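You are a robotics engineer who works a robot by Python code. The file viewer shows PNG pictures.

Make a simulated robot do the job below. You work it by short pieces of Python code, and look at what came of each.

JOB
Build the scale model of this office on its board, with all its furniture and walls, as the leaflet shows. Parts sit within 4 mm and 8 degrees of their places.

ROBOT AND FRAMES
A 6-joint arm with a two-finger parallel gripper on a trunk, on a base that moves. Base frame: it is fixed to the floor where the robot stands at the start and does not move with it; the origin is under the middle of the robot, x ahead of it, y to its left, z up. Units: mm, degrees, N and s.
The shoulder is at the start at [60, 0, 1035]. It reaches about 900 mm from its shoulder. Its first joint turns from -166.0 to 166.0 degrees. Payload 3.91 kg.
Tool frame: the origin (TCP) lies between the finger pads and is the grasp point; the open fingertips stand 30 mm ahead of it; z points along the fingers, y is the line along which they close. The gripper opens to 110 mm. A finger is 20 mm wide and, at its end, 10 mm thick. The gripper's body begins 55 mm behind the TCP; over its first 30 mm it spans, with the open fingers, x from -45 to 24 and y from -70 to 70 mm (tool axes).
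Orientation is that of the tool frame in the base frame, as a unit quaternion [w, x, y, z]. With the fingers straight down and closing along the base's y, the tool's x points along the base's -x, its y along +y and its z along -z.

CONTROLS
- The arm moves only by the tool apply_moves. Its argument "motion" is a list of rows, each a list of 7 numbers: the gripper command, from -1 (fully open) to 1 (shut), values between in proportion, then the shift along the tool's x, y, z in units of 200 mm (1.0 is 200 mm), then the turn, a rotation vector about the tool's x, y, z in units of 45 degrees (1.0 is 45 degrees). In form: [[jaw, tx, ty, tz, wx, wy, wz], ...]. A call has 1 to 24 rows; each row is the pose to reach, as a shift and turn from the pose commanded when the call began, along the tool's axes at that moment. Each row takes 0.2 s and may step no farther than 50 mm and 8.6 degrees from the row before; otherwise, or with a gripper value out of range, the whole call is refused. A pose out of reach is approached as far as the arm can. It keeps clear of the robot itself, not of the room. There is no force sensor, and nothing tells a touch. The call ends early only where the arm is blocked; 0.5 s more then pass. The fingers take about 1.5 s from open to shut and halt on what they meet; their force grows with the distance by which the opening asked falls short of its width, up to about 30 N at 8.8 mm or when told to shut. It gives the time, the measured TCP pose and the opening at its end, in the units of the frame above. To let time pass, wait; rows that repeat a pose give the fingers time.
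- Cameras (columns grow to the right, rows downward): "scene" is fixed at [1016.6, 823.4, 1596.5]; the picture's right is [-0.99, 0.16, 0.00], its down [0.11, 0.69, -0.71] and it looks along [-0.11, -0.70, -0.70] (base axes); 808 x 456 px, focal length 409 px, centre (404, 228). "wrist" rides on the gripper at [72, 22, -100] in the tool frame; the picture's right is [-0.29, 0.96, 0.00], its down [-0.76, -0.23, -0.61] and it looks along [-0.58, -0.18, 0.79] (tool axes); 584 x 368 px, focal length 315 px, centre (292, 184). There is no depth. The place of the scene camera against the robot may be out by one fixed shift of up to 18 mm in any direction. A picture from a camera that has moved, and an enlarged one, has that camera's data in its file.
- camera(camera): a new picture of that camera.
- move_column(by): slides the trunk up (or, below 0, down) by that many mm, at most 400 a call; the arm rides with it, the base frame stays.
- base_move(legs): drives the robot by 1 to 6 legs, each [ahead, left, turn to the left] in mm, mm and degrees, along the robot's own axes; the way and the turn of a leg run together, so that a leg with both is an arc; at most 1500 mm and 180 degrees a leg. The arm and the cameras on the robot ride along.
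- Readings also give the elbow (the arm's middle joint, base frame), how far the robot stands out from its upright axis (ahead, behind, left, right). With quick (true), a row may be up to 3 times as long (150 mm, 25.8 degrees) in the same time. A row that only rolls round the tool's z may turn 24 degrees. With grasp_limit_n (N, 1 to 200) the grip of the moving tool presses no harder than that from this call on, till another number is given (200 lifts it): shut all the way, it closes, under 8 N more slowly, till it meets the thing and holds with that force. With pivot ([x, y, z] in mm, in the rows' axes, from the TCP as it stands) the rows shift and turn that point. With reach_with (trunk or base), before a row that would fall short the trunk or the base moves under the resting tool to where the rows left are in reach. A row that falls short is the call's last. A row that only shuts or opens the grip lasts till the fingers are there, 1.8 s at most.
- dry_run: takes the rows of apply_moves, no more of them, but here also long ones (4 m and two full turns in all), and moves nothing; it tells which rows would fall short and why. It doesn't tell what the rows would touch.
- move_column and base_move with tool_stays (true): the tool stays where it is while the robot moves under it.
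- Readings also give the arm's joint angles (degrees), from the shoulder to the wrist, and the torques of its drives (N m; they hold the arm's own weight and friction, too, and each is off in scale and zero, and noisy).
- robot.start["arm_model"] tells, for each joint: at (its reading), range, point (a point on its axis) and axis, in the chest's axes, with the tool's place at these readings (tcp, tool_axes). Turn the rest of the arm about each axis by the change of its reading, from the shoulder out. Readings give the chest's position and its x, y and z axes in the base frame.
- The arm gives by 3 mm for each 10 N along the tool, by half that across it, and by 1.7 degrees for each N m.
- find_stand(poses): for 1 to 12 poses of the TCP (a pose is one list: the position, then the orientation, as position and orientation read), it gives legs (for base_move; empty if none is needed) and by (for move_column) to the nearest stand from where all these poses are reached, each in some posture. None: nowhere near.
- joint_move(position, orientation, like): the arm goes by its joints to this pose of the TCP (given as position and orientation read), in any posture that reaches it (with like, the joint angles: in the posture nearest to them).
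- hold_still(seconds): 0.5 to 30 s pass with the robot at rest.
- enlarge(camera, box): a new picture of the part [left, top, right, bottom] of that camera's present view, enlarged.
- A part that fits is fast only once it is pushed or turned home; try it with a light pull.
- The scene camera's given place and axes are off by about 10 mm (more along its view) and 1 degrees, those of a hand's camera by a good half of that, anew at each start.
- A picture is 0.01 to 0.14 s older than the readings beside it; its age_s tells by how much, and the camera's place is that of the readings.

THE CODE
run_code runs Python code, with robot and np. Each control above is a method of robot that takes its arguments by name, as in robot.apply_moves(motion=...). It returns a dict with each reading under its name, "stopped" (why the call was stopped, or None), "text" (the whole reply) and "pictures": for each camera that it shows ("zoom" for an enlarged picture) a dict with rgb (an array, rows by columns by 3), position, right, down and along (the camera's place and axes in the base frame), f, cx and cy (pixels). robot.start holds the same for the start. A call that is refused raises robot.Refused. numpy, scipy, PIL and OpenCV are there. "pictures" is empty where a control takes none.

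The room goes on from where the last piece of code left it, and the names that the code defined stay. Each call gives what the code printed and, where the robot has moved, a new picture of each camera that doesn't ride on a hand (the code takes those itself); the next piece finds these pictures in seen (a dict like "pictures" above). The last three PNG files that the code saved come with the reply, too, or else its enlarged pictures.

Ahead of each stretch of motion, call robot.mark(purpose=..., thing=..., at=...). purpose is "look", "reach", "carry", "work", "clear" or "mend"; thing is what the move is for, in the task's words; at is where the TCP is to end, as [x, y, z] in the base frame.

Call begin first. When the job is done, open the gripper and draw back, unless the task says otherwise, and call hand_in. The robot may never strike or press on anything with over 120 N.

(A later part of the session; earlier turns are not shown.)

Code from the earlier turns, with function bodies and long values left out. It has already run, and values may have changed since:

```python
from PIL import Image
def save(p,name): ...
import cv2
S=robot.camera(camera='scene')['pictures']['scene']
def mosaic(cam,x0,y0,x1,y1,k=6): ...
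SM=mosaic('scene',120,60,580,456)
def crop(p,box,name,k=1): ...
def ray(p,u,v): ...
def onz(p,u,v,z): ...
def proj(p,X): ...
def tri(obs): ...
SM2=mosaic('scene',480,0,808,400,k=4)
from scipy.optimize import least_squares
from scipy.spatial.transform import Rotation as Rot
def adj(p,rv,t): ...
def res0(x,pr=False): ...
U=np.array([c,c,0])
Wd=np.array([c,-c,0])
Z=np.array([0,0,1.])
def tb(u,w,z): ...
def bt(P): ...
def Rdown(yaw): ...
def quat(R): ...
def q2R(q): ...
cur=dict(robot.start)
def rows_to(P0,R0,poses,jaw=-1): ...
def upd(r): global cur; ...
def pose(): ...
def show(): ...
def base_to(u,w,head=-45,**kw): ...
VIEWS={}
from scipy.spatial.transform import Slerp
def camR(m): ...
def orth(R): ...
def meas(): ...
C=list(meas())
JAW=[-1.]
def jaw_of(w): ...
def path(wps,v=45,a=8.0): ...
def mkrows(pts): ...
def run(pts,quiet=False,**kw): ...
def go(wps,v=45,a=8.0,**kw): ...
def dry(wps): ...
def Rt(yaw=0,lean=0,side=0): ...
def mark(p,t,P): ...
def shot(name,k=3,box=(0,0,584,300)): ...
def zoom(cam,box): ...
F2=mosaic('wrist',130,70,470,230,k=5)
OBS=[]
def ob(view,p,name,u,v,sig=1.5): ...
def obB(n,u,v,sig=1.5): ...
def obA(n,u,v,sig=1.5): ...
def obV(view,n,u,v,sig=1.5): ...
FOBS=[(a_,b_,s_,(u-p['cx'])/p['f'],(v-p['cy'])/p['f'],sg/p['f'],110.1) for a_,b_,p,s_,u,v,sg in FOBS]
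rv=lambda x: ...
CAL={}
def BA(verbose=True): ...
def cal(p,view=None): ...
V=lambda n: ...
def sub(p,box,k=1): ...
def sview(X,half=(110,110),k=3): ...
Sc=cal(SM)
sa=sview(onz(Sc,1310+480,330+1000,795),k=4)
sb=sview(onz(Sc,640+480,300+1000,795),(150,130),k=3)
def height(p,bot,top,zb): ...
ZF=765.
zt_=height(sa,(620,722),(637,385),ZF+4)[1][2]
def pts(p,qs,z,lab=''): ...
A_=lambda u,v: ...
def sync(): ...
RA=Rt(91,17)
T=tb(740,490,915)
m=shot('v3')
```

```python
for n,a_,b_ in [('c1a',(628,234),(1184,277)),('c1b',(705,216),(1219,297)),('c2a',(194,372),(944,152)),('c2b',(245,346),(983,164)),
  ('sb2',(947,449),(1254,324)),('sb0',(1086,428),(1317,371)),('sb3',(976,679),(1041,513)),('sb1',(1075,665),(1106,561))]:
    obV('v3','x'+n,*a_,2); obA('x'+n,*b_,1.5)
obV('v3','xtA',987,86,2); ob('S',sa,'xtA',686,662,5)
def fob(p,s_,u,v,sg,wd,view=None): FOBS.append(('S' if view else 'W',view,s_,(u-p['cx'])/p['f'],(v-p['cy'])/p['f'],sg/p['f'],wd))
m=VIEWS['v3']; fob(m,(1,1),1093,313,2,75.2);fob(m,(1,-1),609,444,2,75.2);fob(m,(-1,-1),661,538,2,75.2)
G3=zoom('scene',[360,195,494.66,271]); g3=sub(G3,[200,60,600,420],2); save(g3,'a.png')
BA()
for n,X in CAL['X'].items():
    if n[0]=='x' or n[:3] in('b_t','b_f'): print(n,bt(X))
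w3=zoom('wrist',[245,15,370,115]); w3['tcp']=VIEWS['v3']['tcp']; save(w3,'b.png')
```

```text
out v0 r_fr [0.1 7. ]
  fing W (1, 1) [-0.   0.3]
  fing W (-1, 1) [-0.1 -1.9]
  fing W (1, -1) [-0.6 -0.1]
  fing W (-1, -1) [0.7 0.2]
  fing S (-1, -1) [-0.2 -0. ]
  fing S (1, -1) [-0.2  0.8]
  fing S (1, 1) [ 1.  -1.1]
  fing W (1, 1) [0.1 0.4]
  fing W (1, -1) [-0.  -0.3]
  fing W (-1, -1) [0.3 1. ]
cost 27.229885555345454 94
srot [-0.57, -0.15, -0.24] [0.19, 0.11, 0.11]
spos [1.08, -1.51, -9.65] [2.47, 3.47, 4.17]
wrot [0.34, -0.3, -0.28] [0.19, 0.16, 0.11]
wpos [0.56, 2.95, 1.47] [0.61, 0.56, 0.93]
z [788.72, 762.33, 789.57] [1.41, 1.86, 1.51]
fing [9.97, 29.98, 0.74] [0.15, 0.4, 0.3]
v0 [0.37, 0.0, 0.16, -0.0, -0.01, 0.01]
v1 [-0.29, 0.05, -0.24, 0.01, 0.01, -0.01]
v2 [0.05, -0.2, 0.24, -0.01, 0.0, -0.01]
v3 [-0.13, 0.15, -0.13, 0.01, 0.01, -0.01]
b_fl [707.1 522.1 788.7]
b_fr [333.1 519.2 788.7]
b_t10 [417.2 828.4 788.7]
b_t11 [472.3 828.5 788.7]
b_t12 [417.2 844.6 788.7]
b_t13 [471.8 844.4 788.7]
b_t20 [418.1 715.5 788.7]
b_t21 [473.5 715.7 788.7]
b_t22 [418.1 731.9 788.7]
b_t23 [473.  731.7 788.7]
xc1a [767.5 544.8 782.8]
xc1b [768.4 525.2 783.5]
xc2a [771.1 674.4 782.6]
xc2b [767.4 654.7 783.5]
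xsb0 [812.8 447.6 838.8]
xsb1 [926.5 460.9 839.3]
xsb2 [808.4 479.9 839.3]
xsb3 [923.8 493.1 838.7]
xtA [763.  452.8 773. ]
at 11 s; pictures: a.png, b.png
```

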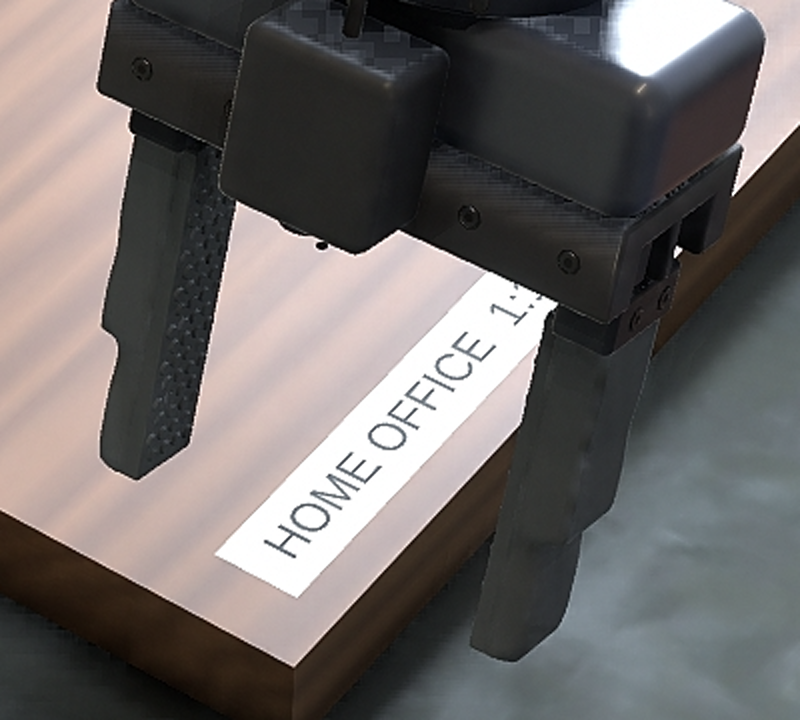

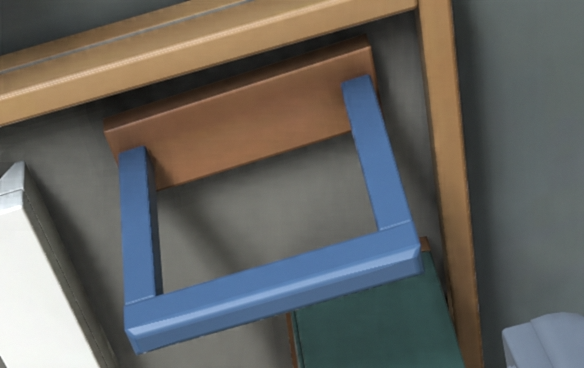

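```python
OBS[:]=[o for o in OBS if not(o[0]=='v0' and o[1]=='r_fr')]
fob(g3,(-1,-1),137,482,2.5,75.2,'v3');fob(g3,(1,-1),192,441,2.5,75.2,'v3')
BA()
w3c=cal(w3,'v3'); sa=cal(sa)
for a_,b_ in [((411,221),(663,398)),((367,74),(648,690)),((372,45),(686,662))]:
    X,e=tri([(w3c,*a_),(sa,*b_)]); print(bt(X),e)
pts(w3c,[(372,45),(104,131),(157,190),(352,131),(120,152),(145,145),(342,81),(367,74)],773)
def Rz(a): return Rot.from_euler('z',a,degrees=True).as_matrix()
def frame(u,w,z,ang):
    """part frame: x axis at ang deg from +u toward +w; z up"""
    x=U*np.cos(np.radians(ang))+Wd*np.sin(np.radians(ang)); return tb(u,w,z),np.stack([x,np.cross(Z,x),Z],1)
def box(cx,cy,z0,lx,ly,h):
    c_=[np.array([cx+sx*lx/2,cy+sy*ly/2,z0+sz*h]) for sx in(-1,1) for sy in(-1,1) for sz in(0,1)]
    return [(c_[i],c_[j]) for i in range(8) for j in range(i+1,8) if bin(i^j).count('1')==1]
def draw(p,items,k=1):
    im=np.ascontiguousarray(p['rgb'].copy())
    if k!=1: im=cv2.resize(im,None,fx=k,fy=k,interpolation=cv2.INTER_CUBIC)
    for (P,R),ed,col in items:
        for a_,b_ in ed:
            q=(proj(p,[P+R@a_,P+R@b_])*k-0.5)*16
            if np.abs(q).max()<1e6: cv2.line(im,tuple(int(t) for t in q[0]),tuple(int(t) for t in q[1]),col,1,cv2.LINE_AA,4)
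    return im
def side(ims,name,h=None):
    h=h or max(i.shape[0] for i in ims)
    Image.fromarray(np.hstack([np.pad(i,((0,h-i.shape[0]),(0,0),(0,0))) for i in ims])).save(name)
RED,GRN,YEL=(255,0,0),(0,255,0),(255,255,0)
```

```text
fing W (1, 1) [-0.2  0.3]
  fing W (-1, 1) [-0.3 -1.9]
  fing W (1, -1) [-0.6 -0.1]
  fing W (-1, -1) [0.7 0.4]
  fing S (-1, -1) [-0.1 -0.2]
  fing S (1, -1) [0.  0.7]
  fing S (1, 1) [ 0.8 -1. ]
  fing W (1, 1) [0.3 0.4]
  fing W (1, -1) [-0.  -0.3]
  fing W (-1, -1) [0.3 1.1]
  fing S (-1, -1) [ 0.2 -0.4]
  fing S (1, -1) [-0.  1.]
cost 15.844358724275875 96
srot [-0.53, -0.22, -0.14] [0.2, 0.11, 0.11]
spos [-0.8, -0.31, -8.3] [2.42, 2.74, 4.05]
wrot [0.1, -0.31, -0.39] [0.18, 0.16, 0.1]
wpos [0.84, 2.27, 1.0] [0.57, 0.54, 0.81]
z [789.26, 762.94, 790.39] [1.2, 1.77, 1.46]
fing [10.02, 29.97, 0.84] [0.14, 0.4, 0.26]
v0 [0.1, 0.02, 0.11, 0.0, -0.01, -0.0]
v1 [-0.14, -0.06, -0.34, 0.01, 0.01, -0.0]
v2 [0.28, 0.07, 0.18, -0.01, -0.0, -0.01]
v3 [-0.24, -0.03, 0.07, 0.01, 0.01, -0.0]
Traceback (most recent call last):
  File "code19", line 5, in <module>
    w3c=cal(w3,'v3'); sa=cal(sa)
                         ~~~^^^^
  File "code14", line 7, in cal
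    Pt,Rt_=CAL['tv'][view] if view in CAL['tv'] else p['tcp']
                                                     ~^^^^^^^
KeyError: 'tcp'
at 11 s; pictures: none, as the robot has not moved
```

```python
def cal(p,view=None):
    q=dict(p); view=view or p.get('view')
    if 'tcp' not in p: P,R=CAL['cs']
    else:
        Pt,Rt_=CAL['tv'][view] if view in CAL['tv'] else p['tcp']
        P,R=Pt+Rt_@CAL['cw'][0],Rt_@CAL['cw'][1]
    q['position']=P;q['right'],q['down'],q['along']=R.T; return q
w3c=cal(w3,'v3'); sa=cal(sa); Sc=cal(SM)
for a_,b_ in [((411,221),(663,398)),((367,74),(648,690)),((372,45),(686,662))]:
    X,e=tri([(w3c,*a_),(sa,*b_)]); print(bt(X),e)
pts(w3c,[(372,45),(104,131),(157,190),(352,131),(120,152),(145,145),(342,81),(367,74)],773.5)
def frame(u,w,z,ang):
    """part frame: x axis at ang deg from +u toward +w; z up"""
    x=U*np.cos(np.radians(ang))+Wd*np.sin(np.radians(ang)); return tb(u,w,z),np.stack([x,np.cross(Z,x),Z],1)
def box(cx,cy,z0,lx,ly,h):
    c_=[np.array([cx+sx*lx/2,cy+sy*ly/2,z0+sz*h]) for sx in(-1,1) for sy in(-1,1) for sz in(0,1)]
    return [(c_[i],c_[j]) for i in range(8) for j in range(i+1,8) if bin(i^j).count('1')==1]
def draw(p,items,k=1):
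    im=np.ascontiguousarray(p['rgb'].copy())
    if k!=1: im=cv2.resize(im,None,fx=k,fy=k,interpolation=cv2.INTER_CUBIC)
    for (P,R),ed,col in items:
        for a_,b_ in ed:
            q=(proj(p,[P+R@a_,P+R@b_])*k-0.5)*16
            if np.abs(q).max()<1e6: cv2.line(im,tuple(int(t) for t in q[0]),tuple(int(t) for t in q[1]),col,1,cv2.LINE_AA,4)
    return im
def side(ims,name,h=None):
    h=h or max(i.shape[0] for i in ims)
    Image.fromarray(np.hstack([np.pad(i,((0,h-i.shape[0]),(0,0),(0,0))) for i in ims])).save(name)
RED,GRN,YEL=(255,0,0),(0,255,0),(255,255,0)
for n,X in CAL['X'].items():
    if n[0]=='x' or n[:3] in('b_t','b_f'): print(n,bt(X))
```

```text
[768.  453.8 819.4] [0.19, 0.19]
[767.9 453.9 771.6] [0.0, 0.0]
[762.6 452.4 771.7] [0.31, 0.31]
 [[761.5, 452.2, 773.5], [762.7, 506.2, 773.5], [778.3, 500.2, 773.5], [777.6, 458.9, 773.5], [767.9, 504.6, 773.5], [768.0, 499.4, 773.5], [766.7, 459.0, 773.5], [766.8, 454.1, 773.5]]
b_fl [708.2 521.4 789.3]
b_fr [334.7 519.  789.3]
b_t10 [419.1 827.9 789.3]
b_t11 [474.1 828.1 789.3]
b_t12 [419.1 844.2 789.3]
b_t13 [473.5 844.  789.3]
b_t20 [419.8 715.1 789.3]
b_t21 [475.  715.4 789.3]
b_t22 [419.8 731.6 789.3]
b_t23 [474.5 731.4 789.3]
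xc1a [767.8 544.8 782.1]
xc1b [768.6 525.2 782.8]
xc2a [771.5 674.7 781.8]
xc2b [767.8 654.9 782.8]
xsb0 [813.2 447.2 838.6]
xsb1 [927.1 460.2 839.3]
xsb2 [808.7 479.6 839. ]
xsb3 [924.3 492.5 838.6]
xtA [763.1 452.4 772.3]
at 11 s; pictures: none, as the robot has not moved
```

```python
def wview(X,k=2,half=(292,184),view=None,mag=6):
    m=robot.camera(camera='wrist')['pictures']['wrist']; m['tcp']=meas() if view is None else VIEWS[view]['tcp']; m['view']=view
    u,v=proj(cal(m),X); bw,bh=584/mag,368/mag
    u0=float(np.clip(u-bw/2,0,584-bw)); v0=float(np.clip(v-bh/2,0,368-bh))
    p=zoom('wrist',[u0,v0,u0+bw,v0+bh]); p['tcp']=m['tcp'];p['view']=view; uu,vv=proj(cal(p),X)
    if half==(292,184): return cal(sub(p,[0,0,584,368],k))
    return cal(sub(p,[max(0,uu-half[0]),max(0,vv-half[1]),min(584,uu+half[0]),min(368,vv+half[1])],k))
wa=wview(tb(770,480,778),3,view='v3'); 
im=wa['rgb'].astype(float); im=(255*(im/255)**0.6).astype(np.uint8); Image.fromarray(im).save('a.png')
```

```text
at 11 s; pictures: a.png
```

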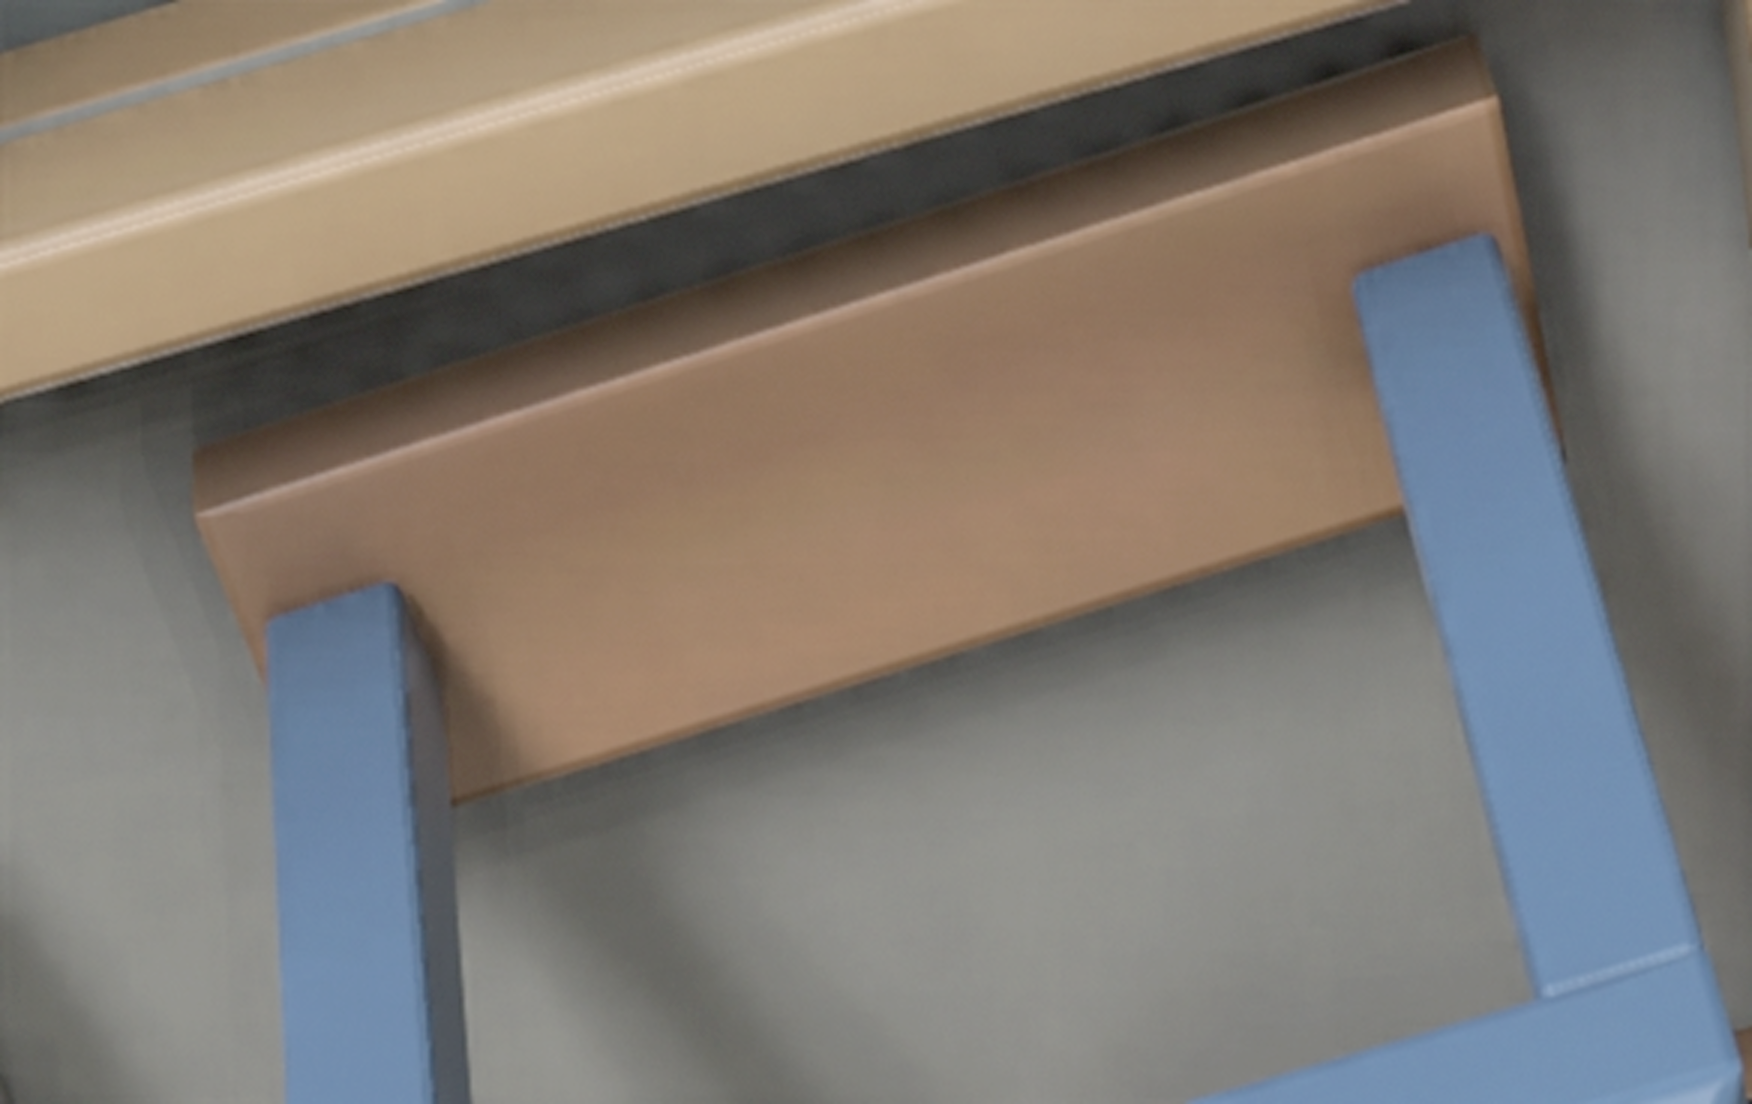

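```python
o=pts(wa,[(195,516),(1498,96),(453,803),(1403,511),(265,623),(1493,232)],772)
print(np.linalg.norm(o[0]-o[1]),np.linalg.norm(o[4]-o[5]))
pts(wa,[(192,455),(1475,34)],767)
for b_,t_ in [((195,516),(192,455)),((1498,96),(1475,34))]: print(height(wa,b_,t_,772))
F2['tcp']=VIEWS['v2']['tcp']; F2c=cal(F2,'v2'); zb=CAL['zb']
pts(F2c,[(555,350),(769,294),(580,406),(788,353)],zb,'t2')
pts(F2c,[(699,680),(885,639),(717,721),(899,682)],zb,'t1')
pts(F2c,[(901,420),(1092,374),(945,567),(1124,526)],zb,'ar')
pts(F2c,[(446,550),(574,519),(499,650),(621,622)],zb,'ch')
pts(F2c,[(92,96),(117,88),(258,384),(281,378),(282,425),(304,419),(60,42),(87,34)],zb,'slots R')
pts(F2c,[(1043,735),(1046,749),(1085,726),(1088,740),(1349,673),(1351,687),(1394,664),(1396,678)],zb,'slots B')
print(height(F2c,(1124,526),(1121,515),zb),height(F2c,(409,251),(402,239),zb))
print(height(Sc,(367+1200,675+50),(367+1200,684+50),zb))
```

```text
[[763.8, 506.5, 772.0], [762.4, 452.4, 772.0], [779.4, 500.6, 772.0], [778.5, 459.0, 772.0], [769.1, 505.4, 772.0], [767.8, 453.5, 772.0]]
54.13933584879975 51.93063452295642
 [[764.0, 506.7, 767.0], [762.5, 452.6, 767.0]]
(array([763.8, 506.5, 772. ]), array([763.7, 506.6, 767.5]))
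(array([762.4, 452.4, 772. ]), array([762.5, 452.6, 767.1]))
t2 [[419.8, 715.1, 789.3], [475.0, 715.3, 789.3], [419.8, 731.9, 789.3], [474.7, 732.0, 789.3]]
t1 [[418.8, 827.7, 789.3], [474.2, 827.9, 789.3], [418.7, 844.4, 789.3], [474.0, 844.7, 789.3]]
ar [[496.6, 758.7, 789.3], [545.5, 759.1, 789.3], [496.4, 807.7, 789.3], [545.4, 807.7, 789.3]]
ch [[368.3, 764.1, 789.3], [405.4, 764.2, 789.3], [368.0, 801.0, 789.3], [404.9, 801.1, 789.3]]
slots R [[345.5, 626.4, 789.3], [351.8, 626.4, 789.3], [344.8, 703.2, 789.3], [351.2, 703.2, 789.3], [344.8, 715.8, 789.3], [351.0, 715.7, 789.3], [345.4, 613.9, 789.3], [352.0, 614.0, 789.3]]
slots B [[509.7, 877.0, 789.3], [509.4, 882.9, 789.3], [522.3, 876.9, 789.3], [522.2, 882.7, 789.3], [598.8, 877.6, 789.3], [598.9, 883.3, 789.3], [611.4, 877.8, 789.3], [611.6, 883.4, 789.3]]
(array([545.4, 807.7, 789.3]), array([545.4, 807.7, 784.2])) (array([396.8, 680.6, 789.3]), array([395. , 678.7, 785.6]))
(array([496.6, 807.7, 789.3]), array([496.8, 807.9, 783.3]))
at 11 s; pictures: none, as the robot has not moved
```

```python
OFF=[np.zeros(3),np.eye(3)]   # commanded = true + OFF
def setoff(view=None,tcp=None):
    P,R=tcp if tcp is not None else (CAL['tv'][view] if view in CAL['tv'] else VIEWS[view]['tcp'])
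    OFF[0]=C[0]-P; OFF[1]=C[1]@R.T
def cm(P,R): return (np.asarray(P)+OFF[0],OFF[1]@R)
def grip(n=15,w=0):
    r=upd(robot.apply_moves(motion=[[jaw_of(w),0,0,0,0,0,0]],grasp_limit_n=n)); JAW[0]=jaw_of(w); print('width',r['width'],r['stopped']); return r['width']
def rel(T,Pp): return (T[1].T@(Pp[0]-T[0]),T[1].T@Pp[1])
def mul(T,Q): return (T[0]+T[1]@Q[0],T[1]@Q[1])
def inv(T): return (-T[1].T@T[0],T[1].T)
BA_=0.35; ZB=CAL['zb']; ZP=ZB-5; ZF=767.
OFF[0]=C[0]-CAL['tv']['v3'][0]; print(bt(OFF[0]))
part=frame(770.9,479.3,ZF,88.5)
RA=Rt(91.5,17); G=tb(770.9,479.3,816); Tg=(G-18*RA[:,2],RA)
mark('reach','desk leg frame',Tg[0])
go([(Tg[0]+OFF[0]-25*RA[:,2],RA,None,35),(Tg[0]+OFF[0],RA,None,15)])
grip(15)
Tm=meas(); print(bt(Tm[0]-Tg[0]))
HELD=rel(Tg,part)
sa=sview(tb(771,479,800),(130,130),3); wa=wview(tb(771,479,790),2,mag=3)
TRES=box(0,0,0,54.1,15.6,5)+box(0,0,53,52,5.2,6)+box(23.4,0,5,5.2,5.2,48)+box(-23.4,0,5,5.2,5.2,48)
side([draw(sa,[(part,TRES,RED)]),draw(wa,[(part,TRES,RED)])],'a.png')
```

```text
[-0.6  1.7  0.9]
t 12.5 TCP uwz [765.5 480.8 835. ] width 75.2 base uw [660.7  75.8] -45.0 chest [ 659.7   80.8 1034.9] q [-7.6, 38.7, 0.0, 111.6, 33.1, 32.0, -112.6] stopped None
  meas-cmd uwz [ 0.6 -0.4  0.7] ang [-0.24, -0.07, 0.05]
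width 51.7 None
[1.3 1.  1.7]
at 14 s; pictures: scene, a.png
```

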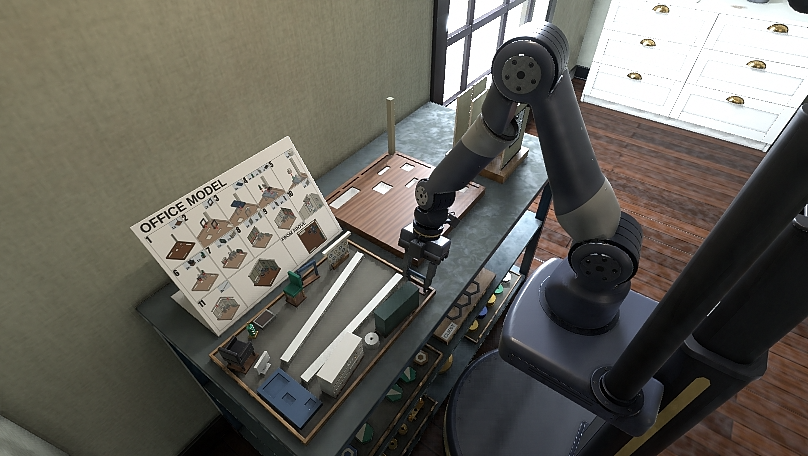

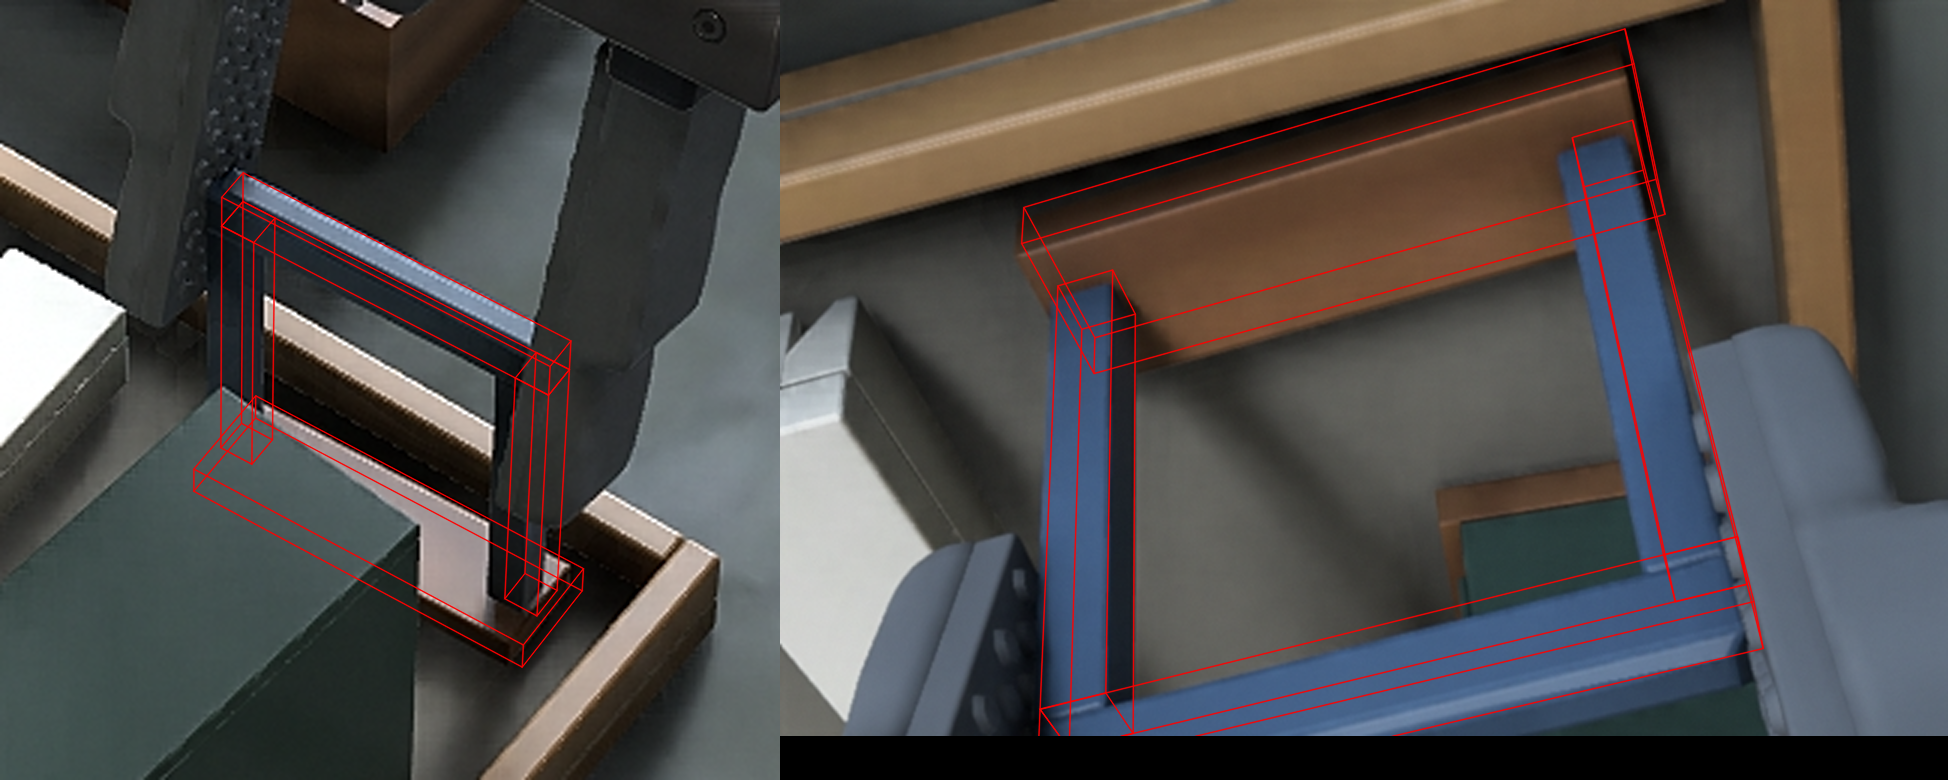

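```python
PK={'t1':(446.4,836.2,55.3,16.7),'t2':(447.3,723.6,55.2,16.7),'ar':(521.0,783.3,49,48.9),'ch':(386.7,782.6,37,36.9)}
HELD=rel((Tg[0]+tb(0.5,0,0.8),RA),part)
def tcp_for(partpose,held=None): return mul(partpose,inv(held or HELD))
goal=frame(*PK['t1'][:2],ZP,BA_)
Tp=tcp_for(goal); print(bt(Tp[0]))
def smooth(wps,v=45,a=8,r=25):
    """rounded path through way points: list of (P,R)"""
    P=[C[0]]+[np.asarray(w[0],float) for w in wps]; Rr=[C[1]]+[w[1] for w in wps]
    out=[]
    for i in range(1,len(P)-1):
        d0=np.linalg.norm(P[i]-P[i-1]); d1=np.linalg.norm(P[i+1]-P[i]); rr=min(r,d0*0.45,d1*0.45)
        ex=tuple(wps[i-1][2:])
        if rr<4: out.append((P[i],Rr[i])+ex); continue
        s0=Slerp([0,1],Rot.from_matrix([Rr[i],Rr[i-1]]))(rr/d0).as_matrix(); s1=Slerp([0,1],Rot.from_matrix([Rr[i],Rr[i+1]]))(rr/d1).as_matrix()
        out.append((P[i]+(P[i-1]-P[i])*rr/d0,s0)+ex); out.append((P[i]+(P[i+1]-P[i])*rr/d1,s1)+ex)
    out.append(wps[-1]); return out
mark('carry','desk leg frame',Tp[0])
wps=[(C[0]+Z*70,C[1],None,30),(Tp[0]+Z*55,Tp[1]),(Tp[0]+Z*12,Tp[1],None,18)]
print(dry(wps))
go(smooth(wps))
def views(name,X,sh=(130,100),sk=3,wk=2,mag=4):
    global sa,wa
    VIEWS[name]=dict(tcp=meas(),cmd=(C[0].copy(),C[1].copy()))
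    sa=sview(X,sh,sk); wa=wview(X,wk,mag=mag,view=name)
def gam(im,g=0.75): return (255*(im/255.)**g).astype(np.uint8)
views('h1',goal[0]+Z*8,(110,90),4)
side([gam(sa['rgb']),gam(wa['rgb'])],'a.png')
```

```text
[446.4 841.  851.3]
would fall short: row 2, 3 (row 2: joint 3, 6 at its end (1 is at the shoulder); short by 109.0 mm and 20.0 degrees; no clear posture reaches the last pose from here; it does with the base 200.0 mm ahead and 0.0 to the left; with reach_with the robot looks for a place from which the rows are in reach)
!! time_s: 17.4
position: [904.7, -171.4, 906.0]
orientation: [-0.08, 0.832, -0.535, -0.126]
width: 51.7
joint angles: [13.4, 83.5, 0.0, 2.0, 2.2, 111.4, -172.3]
joint torques: [-0.62, -21.81, -0.12, -9.66, -0.02, 0.06, 0.1]
elbow: [753.5, 60.4, 1106.1]
out of reach, approached as far as the arm can: row 13 (row 13: joint 3, 6 at its end (1 is at the shoulder); short by 11.0 mm and 2.0 degrees)
joints allow a turn about the tool's z of: [340.0, 0.0]
trunk travel left (down, up): [-475.0, 115.0]
robot x, y, heading: [520.8, 413.6, -45.0]
stands out: [795.0, 296.0, 296.0, 296.0]
chest position: [523.7, 408.4, 1034.9]
chest axes: [[0.7079, -0.7063, -0.0014], [0.7063, 0.7079, 0.0], [0.001, -0.001, 1.0]]
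Traceback (most recent call last):
  File "code24", line 21, in <module>
    go(smooth(wps))
    ~~^^^^^^^^^^^^^
  File "code11", line 47, in go
    def go(wps,v=45,a=8.0,**kw): return run(path(wps,v,a),**kw)
                                        ~~~^^^^^^^^^^^^^^^^^^^^
  File "code11", line 43, in run
    print('!!',r['text']); raise RuntimeError('move did not end as planned')
                           ^^^^^^^^^^^^^^^^^^^^^^^^^^^^^^^^^^^^^^^^^^^^^^^^^
RuntimeError: move did not end as planned
at 17 s; pictures: scene
```

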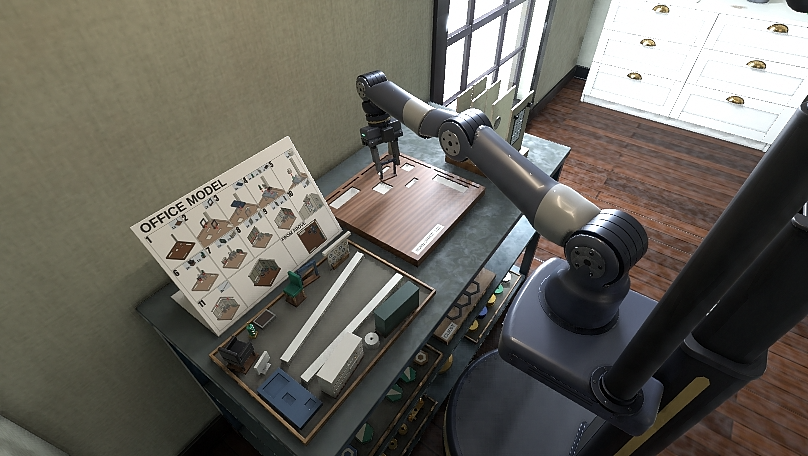

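```python
sync()
_run=run
def run(pts,quiet=False,**kw):
    # test every row first (in pieces of 24, thinned when long)
    idx=sorted(set(np.linspace(0,len(pts)-1,min(24,len(pts))).round().astype(int)))
    t=robot.dry_run(motion=mkrows([pts[i] for i in idx]))['text']
    if 'every row is in reach' not in t: print('DRY:',t); raise RuntimeError('not in reach; nothing moved')
    return _run(pts,quiet,**kw)
def wristpath(T0,T1,n):
    sl=Slerp([0,1],Rot.from_matrix([T0[1],T1[1]])); w0=T0[0]-205*T0[1][:,2]; w1=T1[0]-205*T1[1][:,2]
    return [(w0+(w1-w0)*s_+205*sl(s_).as_matrix()[:,2],sl(s_).as_matrix()) for s_ in np.linspace(0,1,n+1)[1:]]
def views(name,X,sh=(130,100),sk=3,wk=2,mag=4):
    global sa,wa
    VIEWS[name]=dict(tcp=meas(),cmd=(C[0].copy(),C[1].copy()))
    sa=sview(X,sh,sk); wa=wview(X,wk,mag=mag,view=name)
def gam(im,g=0.75): return (255*(im/255.)**g).astype(np.uint8)
goal=frame(*PK['t1'][:2],ZP,BA_+180)
Tp=tcp_for(goal); print(bt(Tp[0]),bt(Tp[1][:,2]*100))
mark('mend','desk leg frame',Tp[0]+Z*35)
go(wristpath(C,(Tp[0]+Z*35,Tp[1]),19),a=8.5)
```

```text
[446.4 831.4 851.3] [ -0.2  29.2 -95.6]
t 22.4 TCP uwz [447.  830.1 887.7] width 51.7 base uw [660.7  75.8] -45.0 chest [ 658.7   81.5 1034.6] q [18.6, 72.4, 0.0, 27.8, 6.1, 63.6, -20.5] stopped None
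  meas-cmd uwz [ 1.4 -1.2  1.2] ang [-0.17, 0.09, 0.38]
at 22 s; pictures: scene
```

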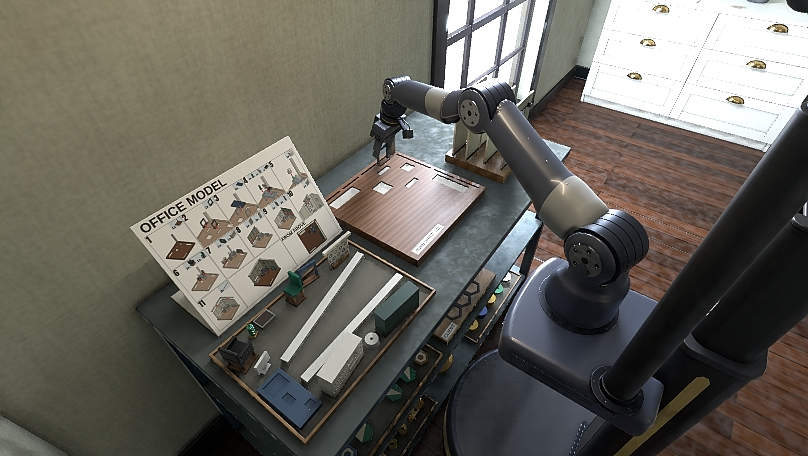

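```python
mark('carry','desk leg frame',Tp[0])
go([(Tp[0]+Z*10+tb(-1,1,-1),Rot.from_euler('z',-0.3,degrees=True).as_matrix()@Tp[1],None,14)])
views('h1',goal[0]+Z*8,(100,90),4)
side([gam(sa['rgb']),gam(wa['rgb'])],'a.png')
```

```text
t 23.1 TCP uwz [445.6 831.7 862.3] width 51.7 base uw [660.7  75.8] -45.0 chest [ 658.6   81.6 1034.7] q [18.8, 74.7, 0.0, 27.7, 6.1, 61.5, -20.4] stopped None
  meas-cmd uwz [-0.5 -1.1  0.9] ang [-0.04, 0.03, 0.14]
at 23 s; pictures: scene, a.png
```

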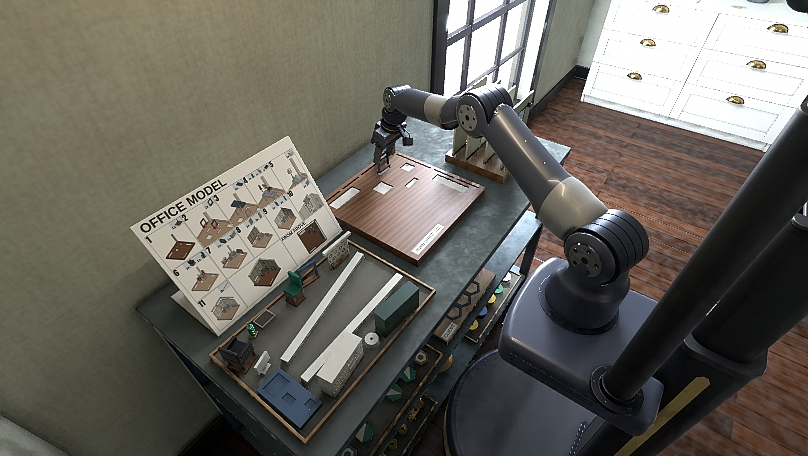

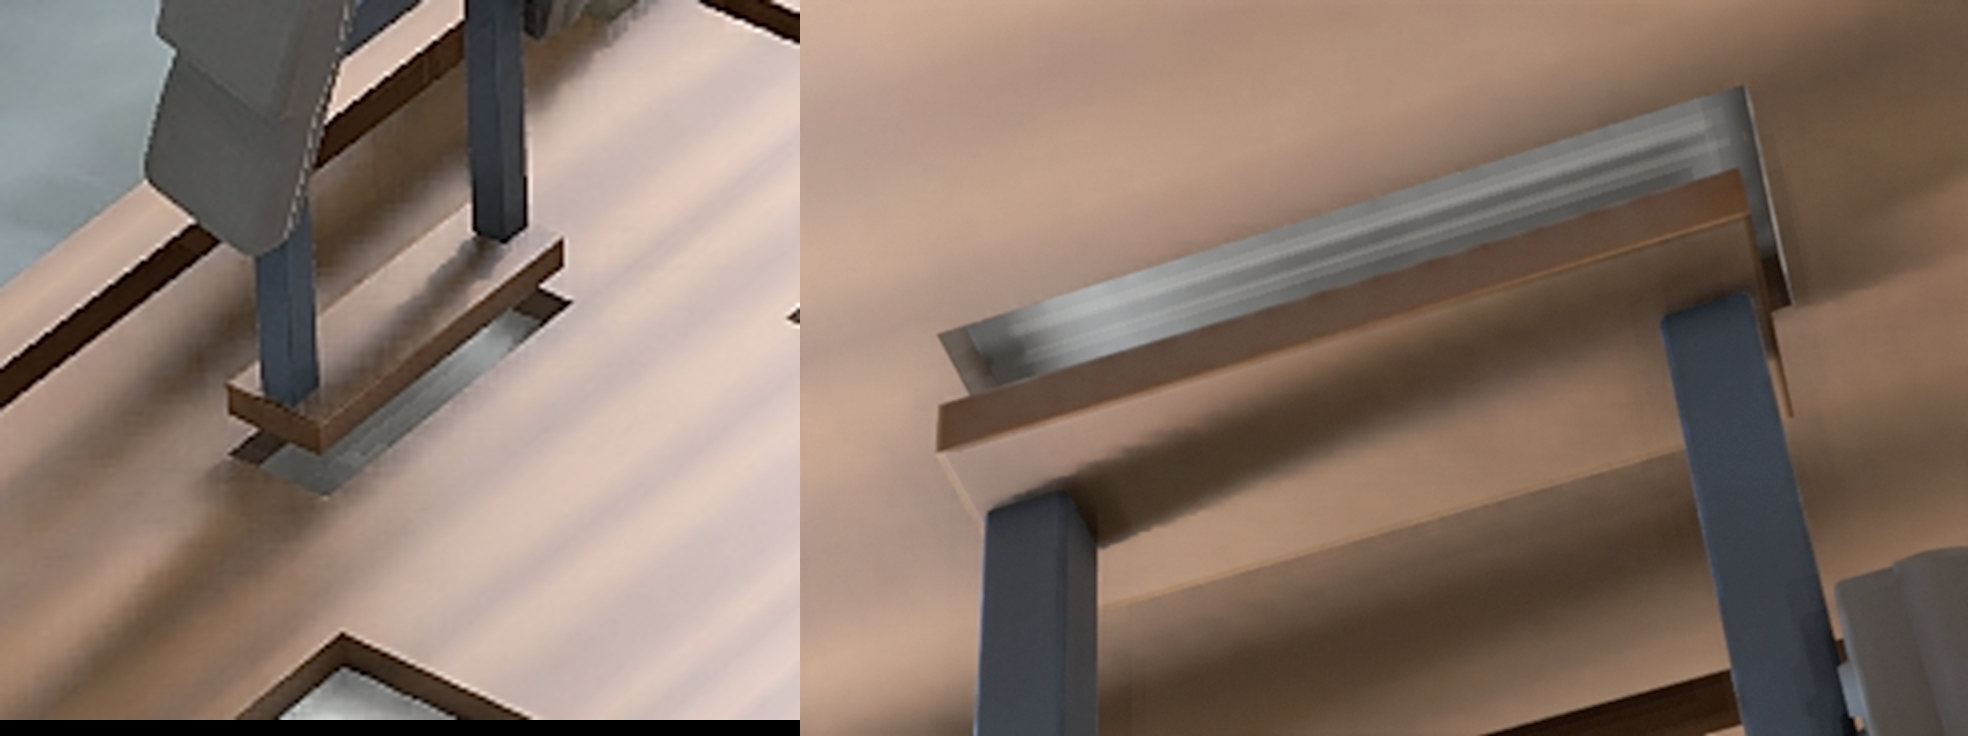

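```python
def bpt(c,a,b,z):
    """point at (a,b) along the board's axes from centre c=(u,w), height z"""
    t=np.radians(BA_); return tb(c[0]+a*np.cos(t)-b*np.sin(t),c[1]+a*np.sin(t)+b*np.cos(t),z)
def relfit(c,z0,fixS,movS,fixW,movW,xoff=0,tilt=0.6,pS=None,pW=None,prior=None):
    """c,z0: goal origin. picks: ((a,b,dz),(px,py)). Returns the part's offset from its goal."""
    pS=pS or sa; pW=pW or wa; O=bpt(c,0,0,z0)
    def f(x):
        r=[]; Rm=rv(U*x[3]+Wd*x[4]+Z*x[5]); t=tb(*x[:3])
        cs=dict(pS); cs['position']=pS['position']+x[6:9]
        cw=dict(pW); Rw=rv(x[12:15]); cw['position']=O+Rw@(pW['position']-O)+x[9:12]
        for k in('right','down','along'): cw[k]=Rw@pW[k]
        for cam,fx,mv,xo,sg in((cs,fixS,movS,0,0.25),(cw,fixW,movW,xoff,0.15)):
            s_=np.linalg.norm(cam['position']-O)/cam['f']/sg
            for (a,b,dz),(px,py) in fx: r+=list((proj(cam,bpt(c,a,b,z0+dz))-[px-xo,py])*s_)
            for (a,b,dz),(px,py) in mv: r+=list((proj(cam,O+t+Rm@(bpt(c,a,b,z0+dz)-O))-[px-xo,py])*s_)
        r+=list(x[6:9]/1.0)+list(x[9:12]/1.5)+list(x[12:15]/0.2)+[x[3]/tilt,x[4]/tilt,x[5]/3]+list(x[:3]/30)
        if prior: r+=[(x[i]-m_)/s_ for i,m_,s_ in prior]
        return np.array(r)
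    s=least_squares(f,np.zeros(15),loss='soft_l1',f_scale=1.5); x=s.x
    sd=np.sqrt(np.diag(np.linalg.inv(s.jac.T@s.jac)))
    n=2*(len(fixS)+len(movS)+len(fixW)+len(movW))
    print('offset uwz',np.round(x[:3],2).tolist(),'+-',np.round(sd[:3],2).tolist(),'rot(u,w,z)',np.round(x[3:6],2).tolist(),'+-',np.round(sd[3:6],2).tolist())
    print('scene shift',bt(x[6:9]),'wrist shift',bt(x[9:12]),'res',np.round(s.fun[:n],1).tolist())
    global FIT
    FIT=dict(O=O,t=tb(*x[:3]),R=rv(U*x[3]+Wd*x[4]+Z*x[5]),x=x); return FIT
def corrected(dz=0,rot=True,F=None):
    """commanded pose that puts the part at its goal, raised by dz"""
    F=F or FIT; Ri=F['R'].T if rot else np.eye(3)
    return (F['O']+Ri@(C[0]-F['O']-F['t'])+Z*dz,Ri@C[1])
a,b=55.3/2,16.7/2; e,g=54.1/2,15.6/2
relfit(PK['t1'],ZP,[((a,b,5),(229,455)),((a,-b,5),(325,497)),((-a,-b,5),(574,302))],
 [((e,g,5),(227,383)),((e,-g,5),(320,425)),((-e,-g,5),(564,238)),((e,g,0),(229,413)),((e,-g,0),(321,455)),((-e,-g,0),(564,265))],
 [((-a,-b,5),(937,333)),((a,-b,5),(1745,86)),((a,b,5),(1793,305))],
 [((-e,-g,5),(936,453)),((e,-g,5),(1750,212)),((e,g,5),(1793,416)),((-e,-g,0),(939,405)),((e,-g,0),(1740,168))],xoff=800);
```

```text
offset uwz [-1.03, 1.23, 10.32] +- [0.12, 0.2, 0.26] rot(u,w,z) [-0.65, 0.19, -0.12] +- [0.56, 0.29, 0.24]
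scene shift [ 0.1  0.1 -0.1] wrist shift [0.3 1.5 0.6] res [-0.0, -0.3, 0.2, 0.2, -0.4, 0.0, 0.9, 0.4, -0.6, -0.1, -0.3, -1.2, 0.7, 0.4, -0.4, -0.0, 0.0, 0.4, -0.1, 0.6, 0.7, 0.2, -0.6, -1.0, -0.2, -0.2, 0.2, 1.0, 0.4, -0.5, 0.1, -0.1, -0.4, -0.1]
at 23 s; pictures: none, as the robot has not moved
```

```python
FIT['R']=rv(U*-0.4+Wd*0.1+Z*-0.1)
go([corrected(6.3)+(None,3)])
views('h1b',goal[0]+Z*5,(100,90),4)
side([gam(sa['rgb']),gam(wa['rgb'])],'a.png')
```

```text
t 24.0 TCP uwz [447.5 830.4 856.7] width 51.7 base uw [660.7  75.8] -45.0 chest [ 658.7   81.5 1034.6] q [18.7, 74.7, 0.0, 28.4, 6.1, 60.7, -20.3] stopped None
  meas-cmd uwz [ 1.2 -1.5  0.2] ang [-0.4, 0.14, 0.04]
at 24 s; pictures: scene, a.png
```

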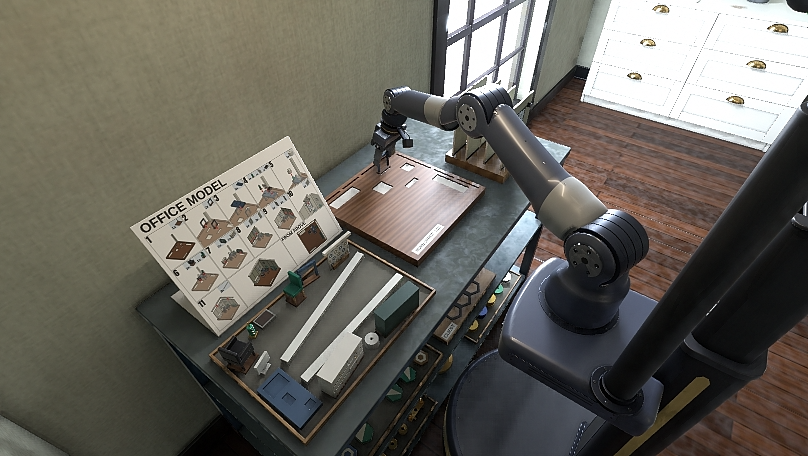

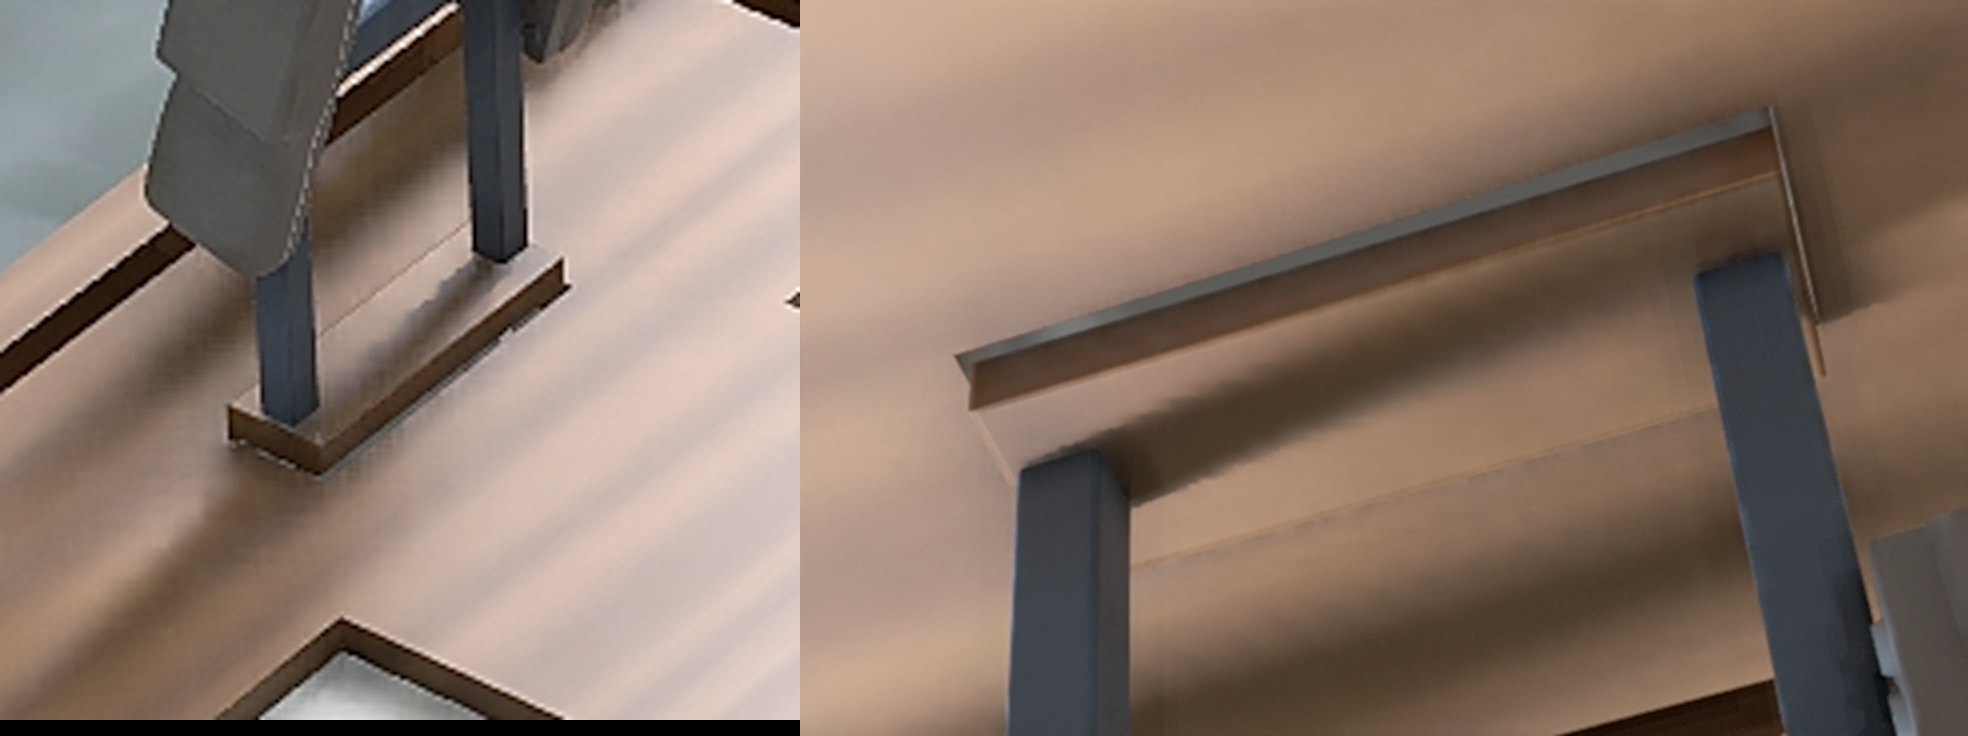

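```python
relfit(PK['t1'],ZP,[((a,b,5),(228,441)),((a,-b,5),(322,481)),((-a,-b,5),(572,287))],
 [((e,g,5),(227,406)),((e,-g,5),(319,446)),((-e,-g,5),(563,257)),((e,-g,0),(320,474))],
 [((-a,-b,5),(953,355)),((a,-b,5),(1773,105)),((a,b,5),(1822,323))],
 [((-e,-g,5),(969,410)),((e,-g,5),(1779,171)),((e,g,5),(1826,375)),((-e,-g,0),(971,363)),((e,-g,0),(1771,126))],xoff=800);
print(cur['joint torques'])
mark('work','desk leg frame',corrected(0,False)[0])
go([corrected(-1.5,False)+(None,2.5)])
print(cur['joint torques'])
views('h1c',goal[0]+Z*5,(100,90),4)
side([gam(sa['rgb']),gam(wa['rgb'])],'a.png')
```

```text
offset uwz [0.14, 0.44, 5.19] +- [0.12, 0.22, 0.29] rot(u,w,z) [-0.34, 0.41, -0.04] +- [0.54, 0.34, 0.28]
scene shift [ 0.1  0.1 -0.1] wrist shift [-1.2  2.   0.2] res [-0.4, -1.0, 0.9, 0.6, -0.2, -0.1, 0.7, -0.5, -0.3, -0.1, -0.5, 0.2, -0.1, 1.0, 0.5, -0.1, 0.3, 0.8, -0.8, -0.9, -0.9, 0.5, 1.2, 0.8, -0.2, -1.0, 0.0, -0.1, -0.3, -0.1]
[-0.57, -21.48, -0.03, -10.05, 0.02, -0.46, 0.08]
t 24.7 TCP uwz [446.8 831.4 852. ] width 51.7 base uw [660.7  75.8] -45.0 chest [ 658.7   81.3 1034.7] q [18.5, 75.7, 0.0, 27.2, 5.6, 61.4, -20.1] stopped None
  meas-cmd uwz [ 0.5 -0.2  2.3] ang [0.09, -0.14, 0.09]
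[-0.3, -18.88, 0.05, -8.27, 0.08, -0.56, 0.06]
at 25 s; pictures: scene, a.png
```

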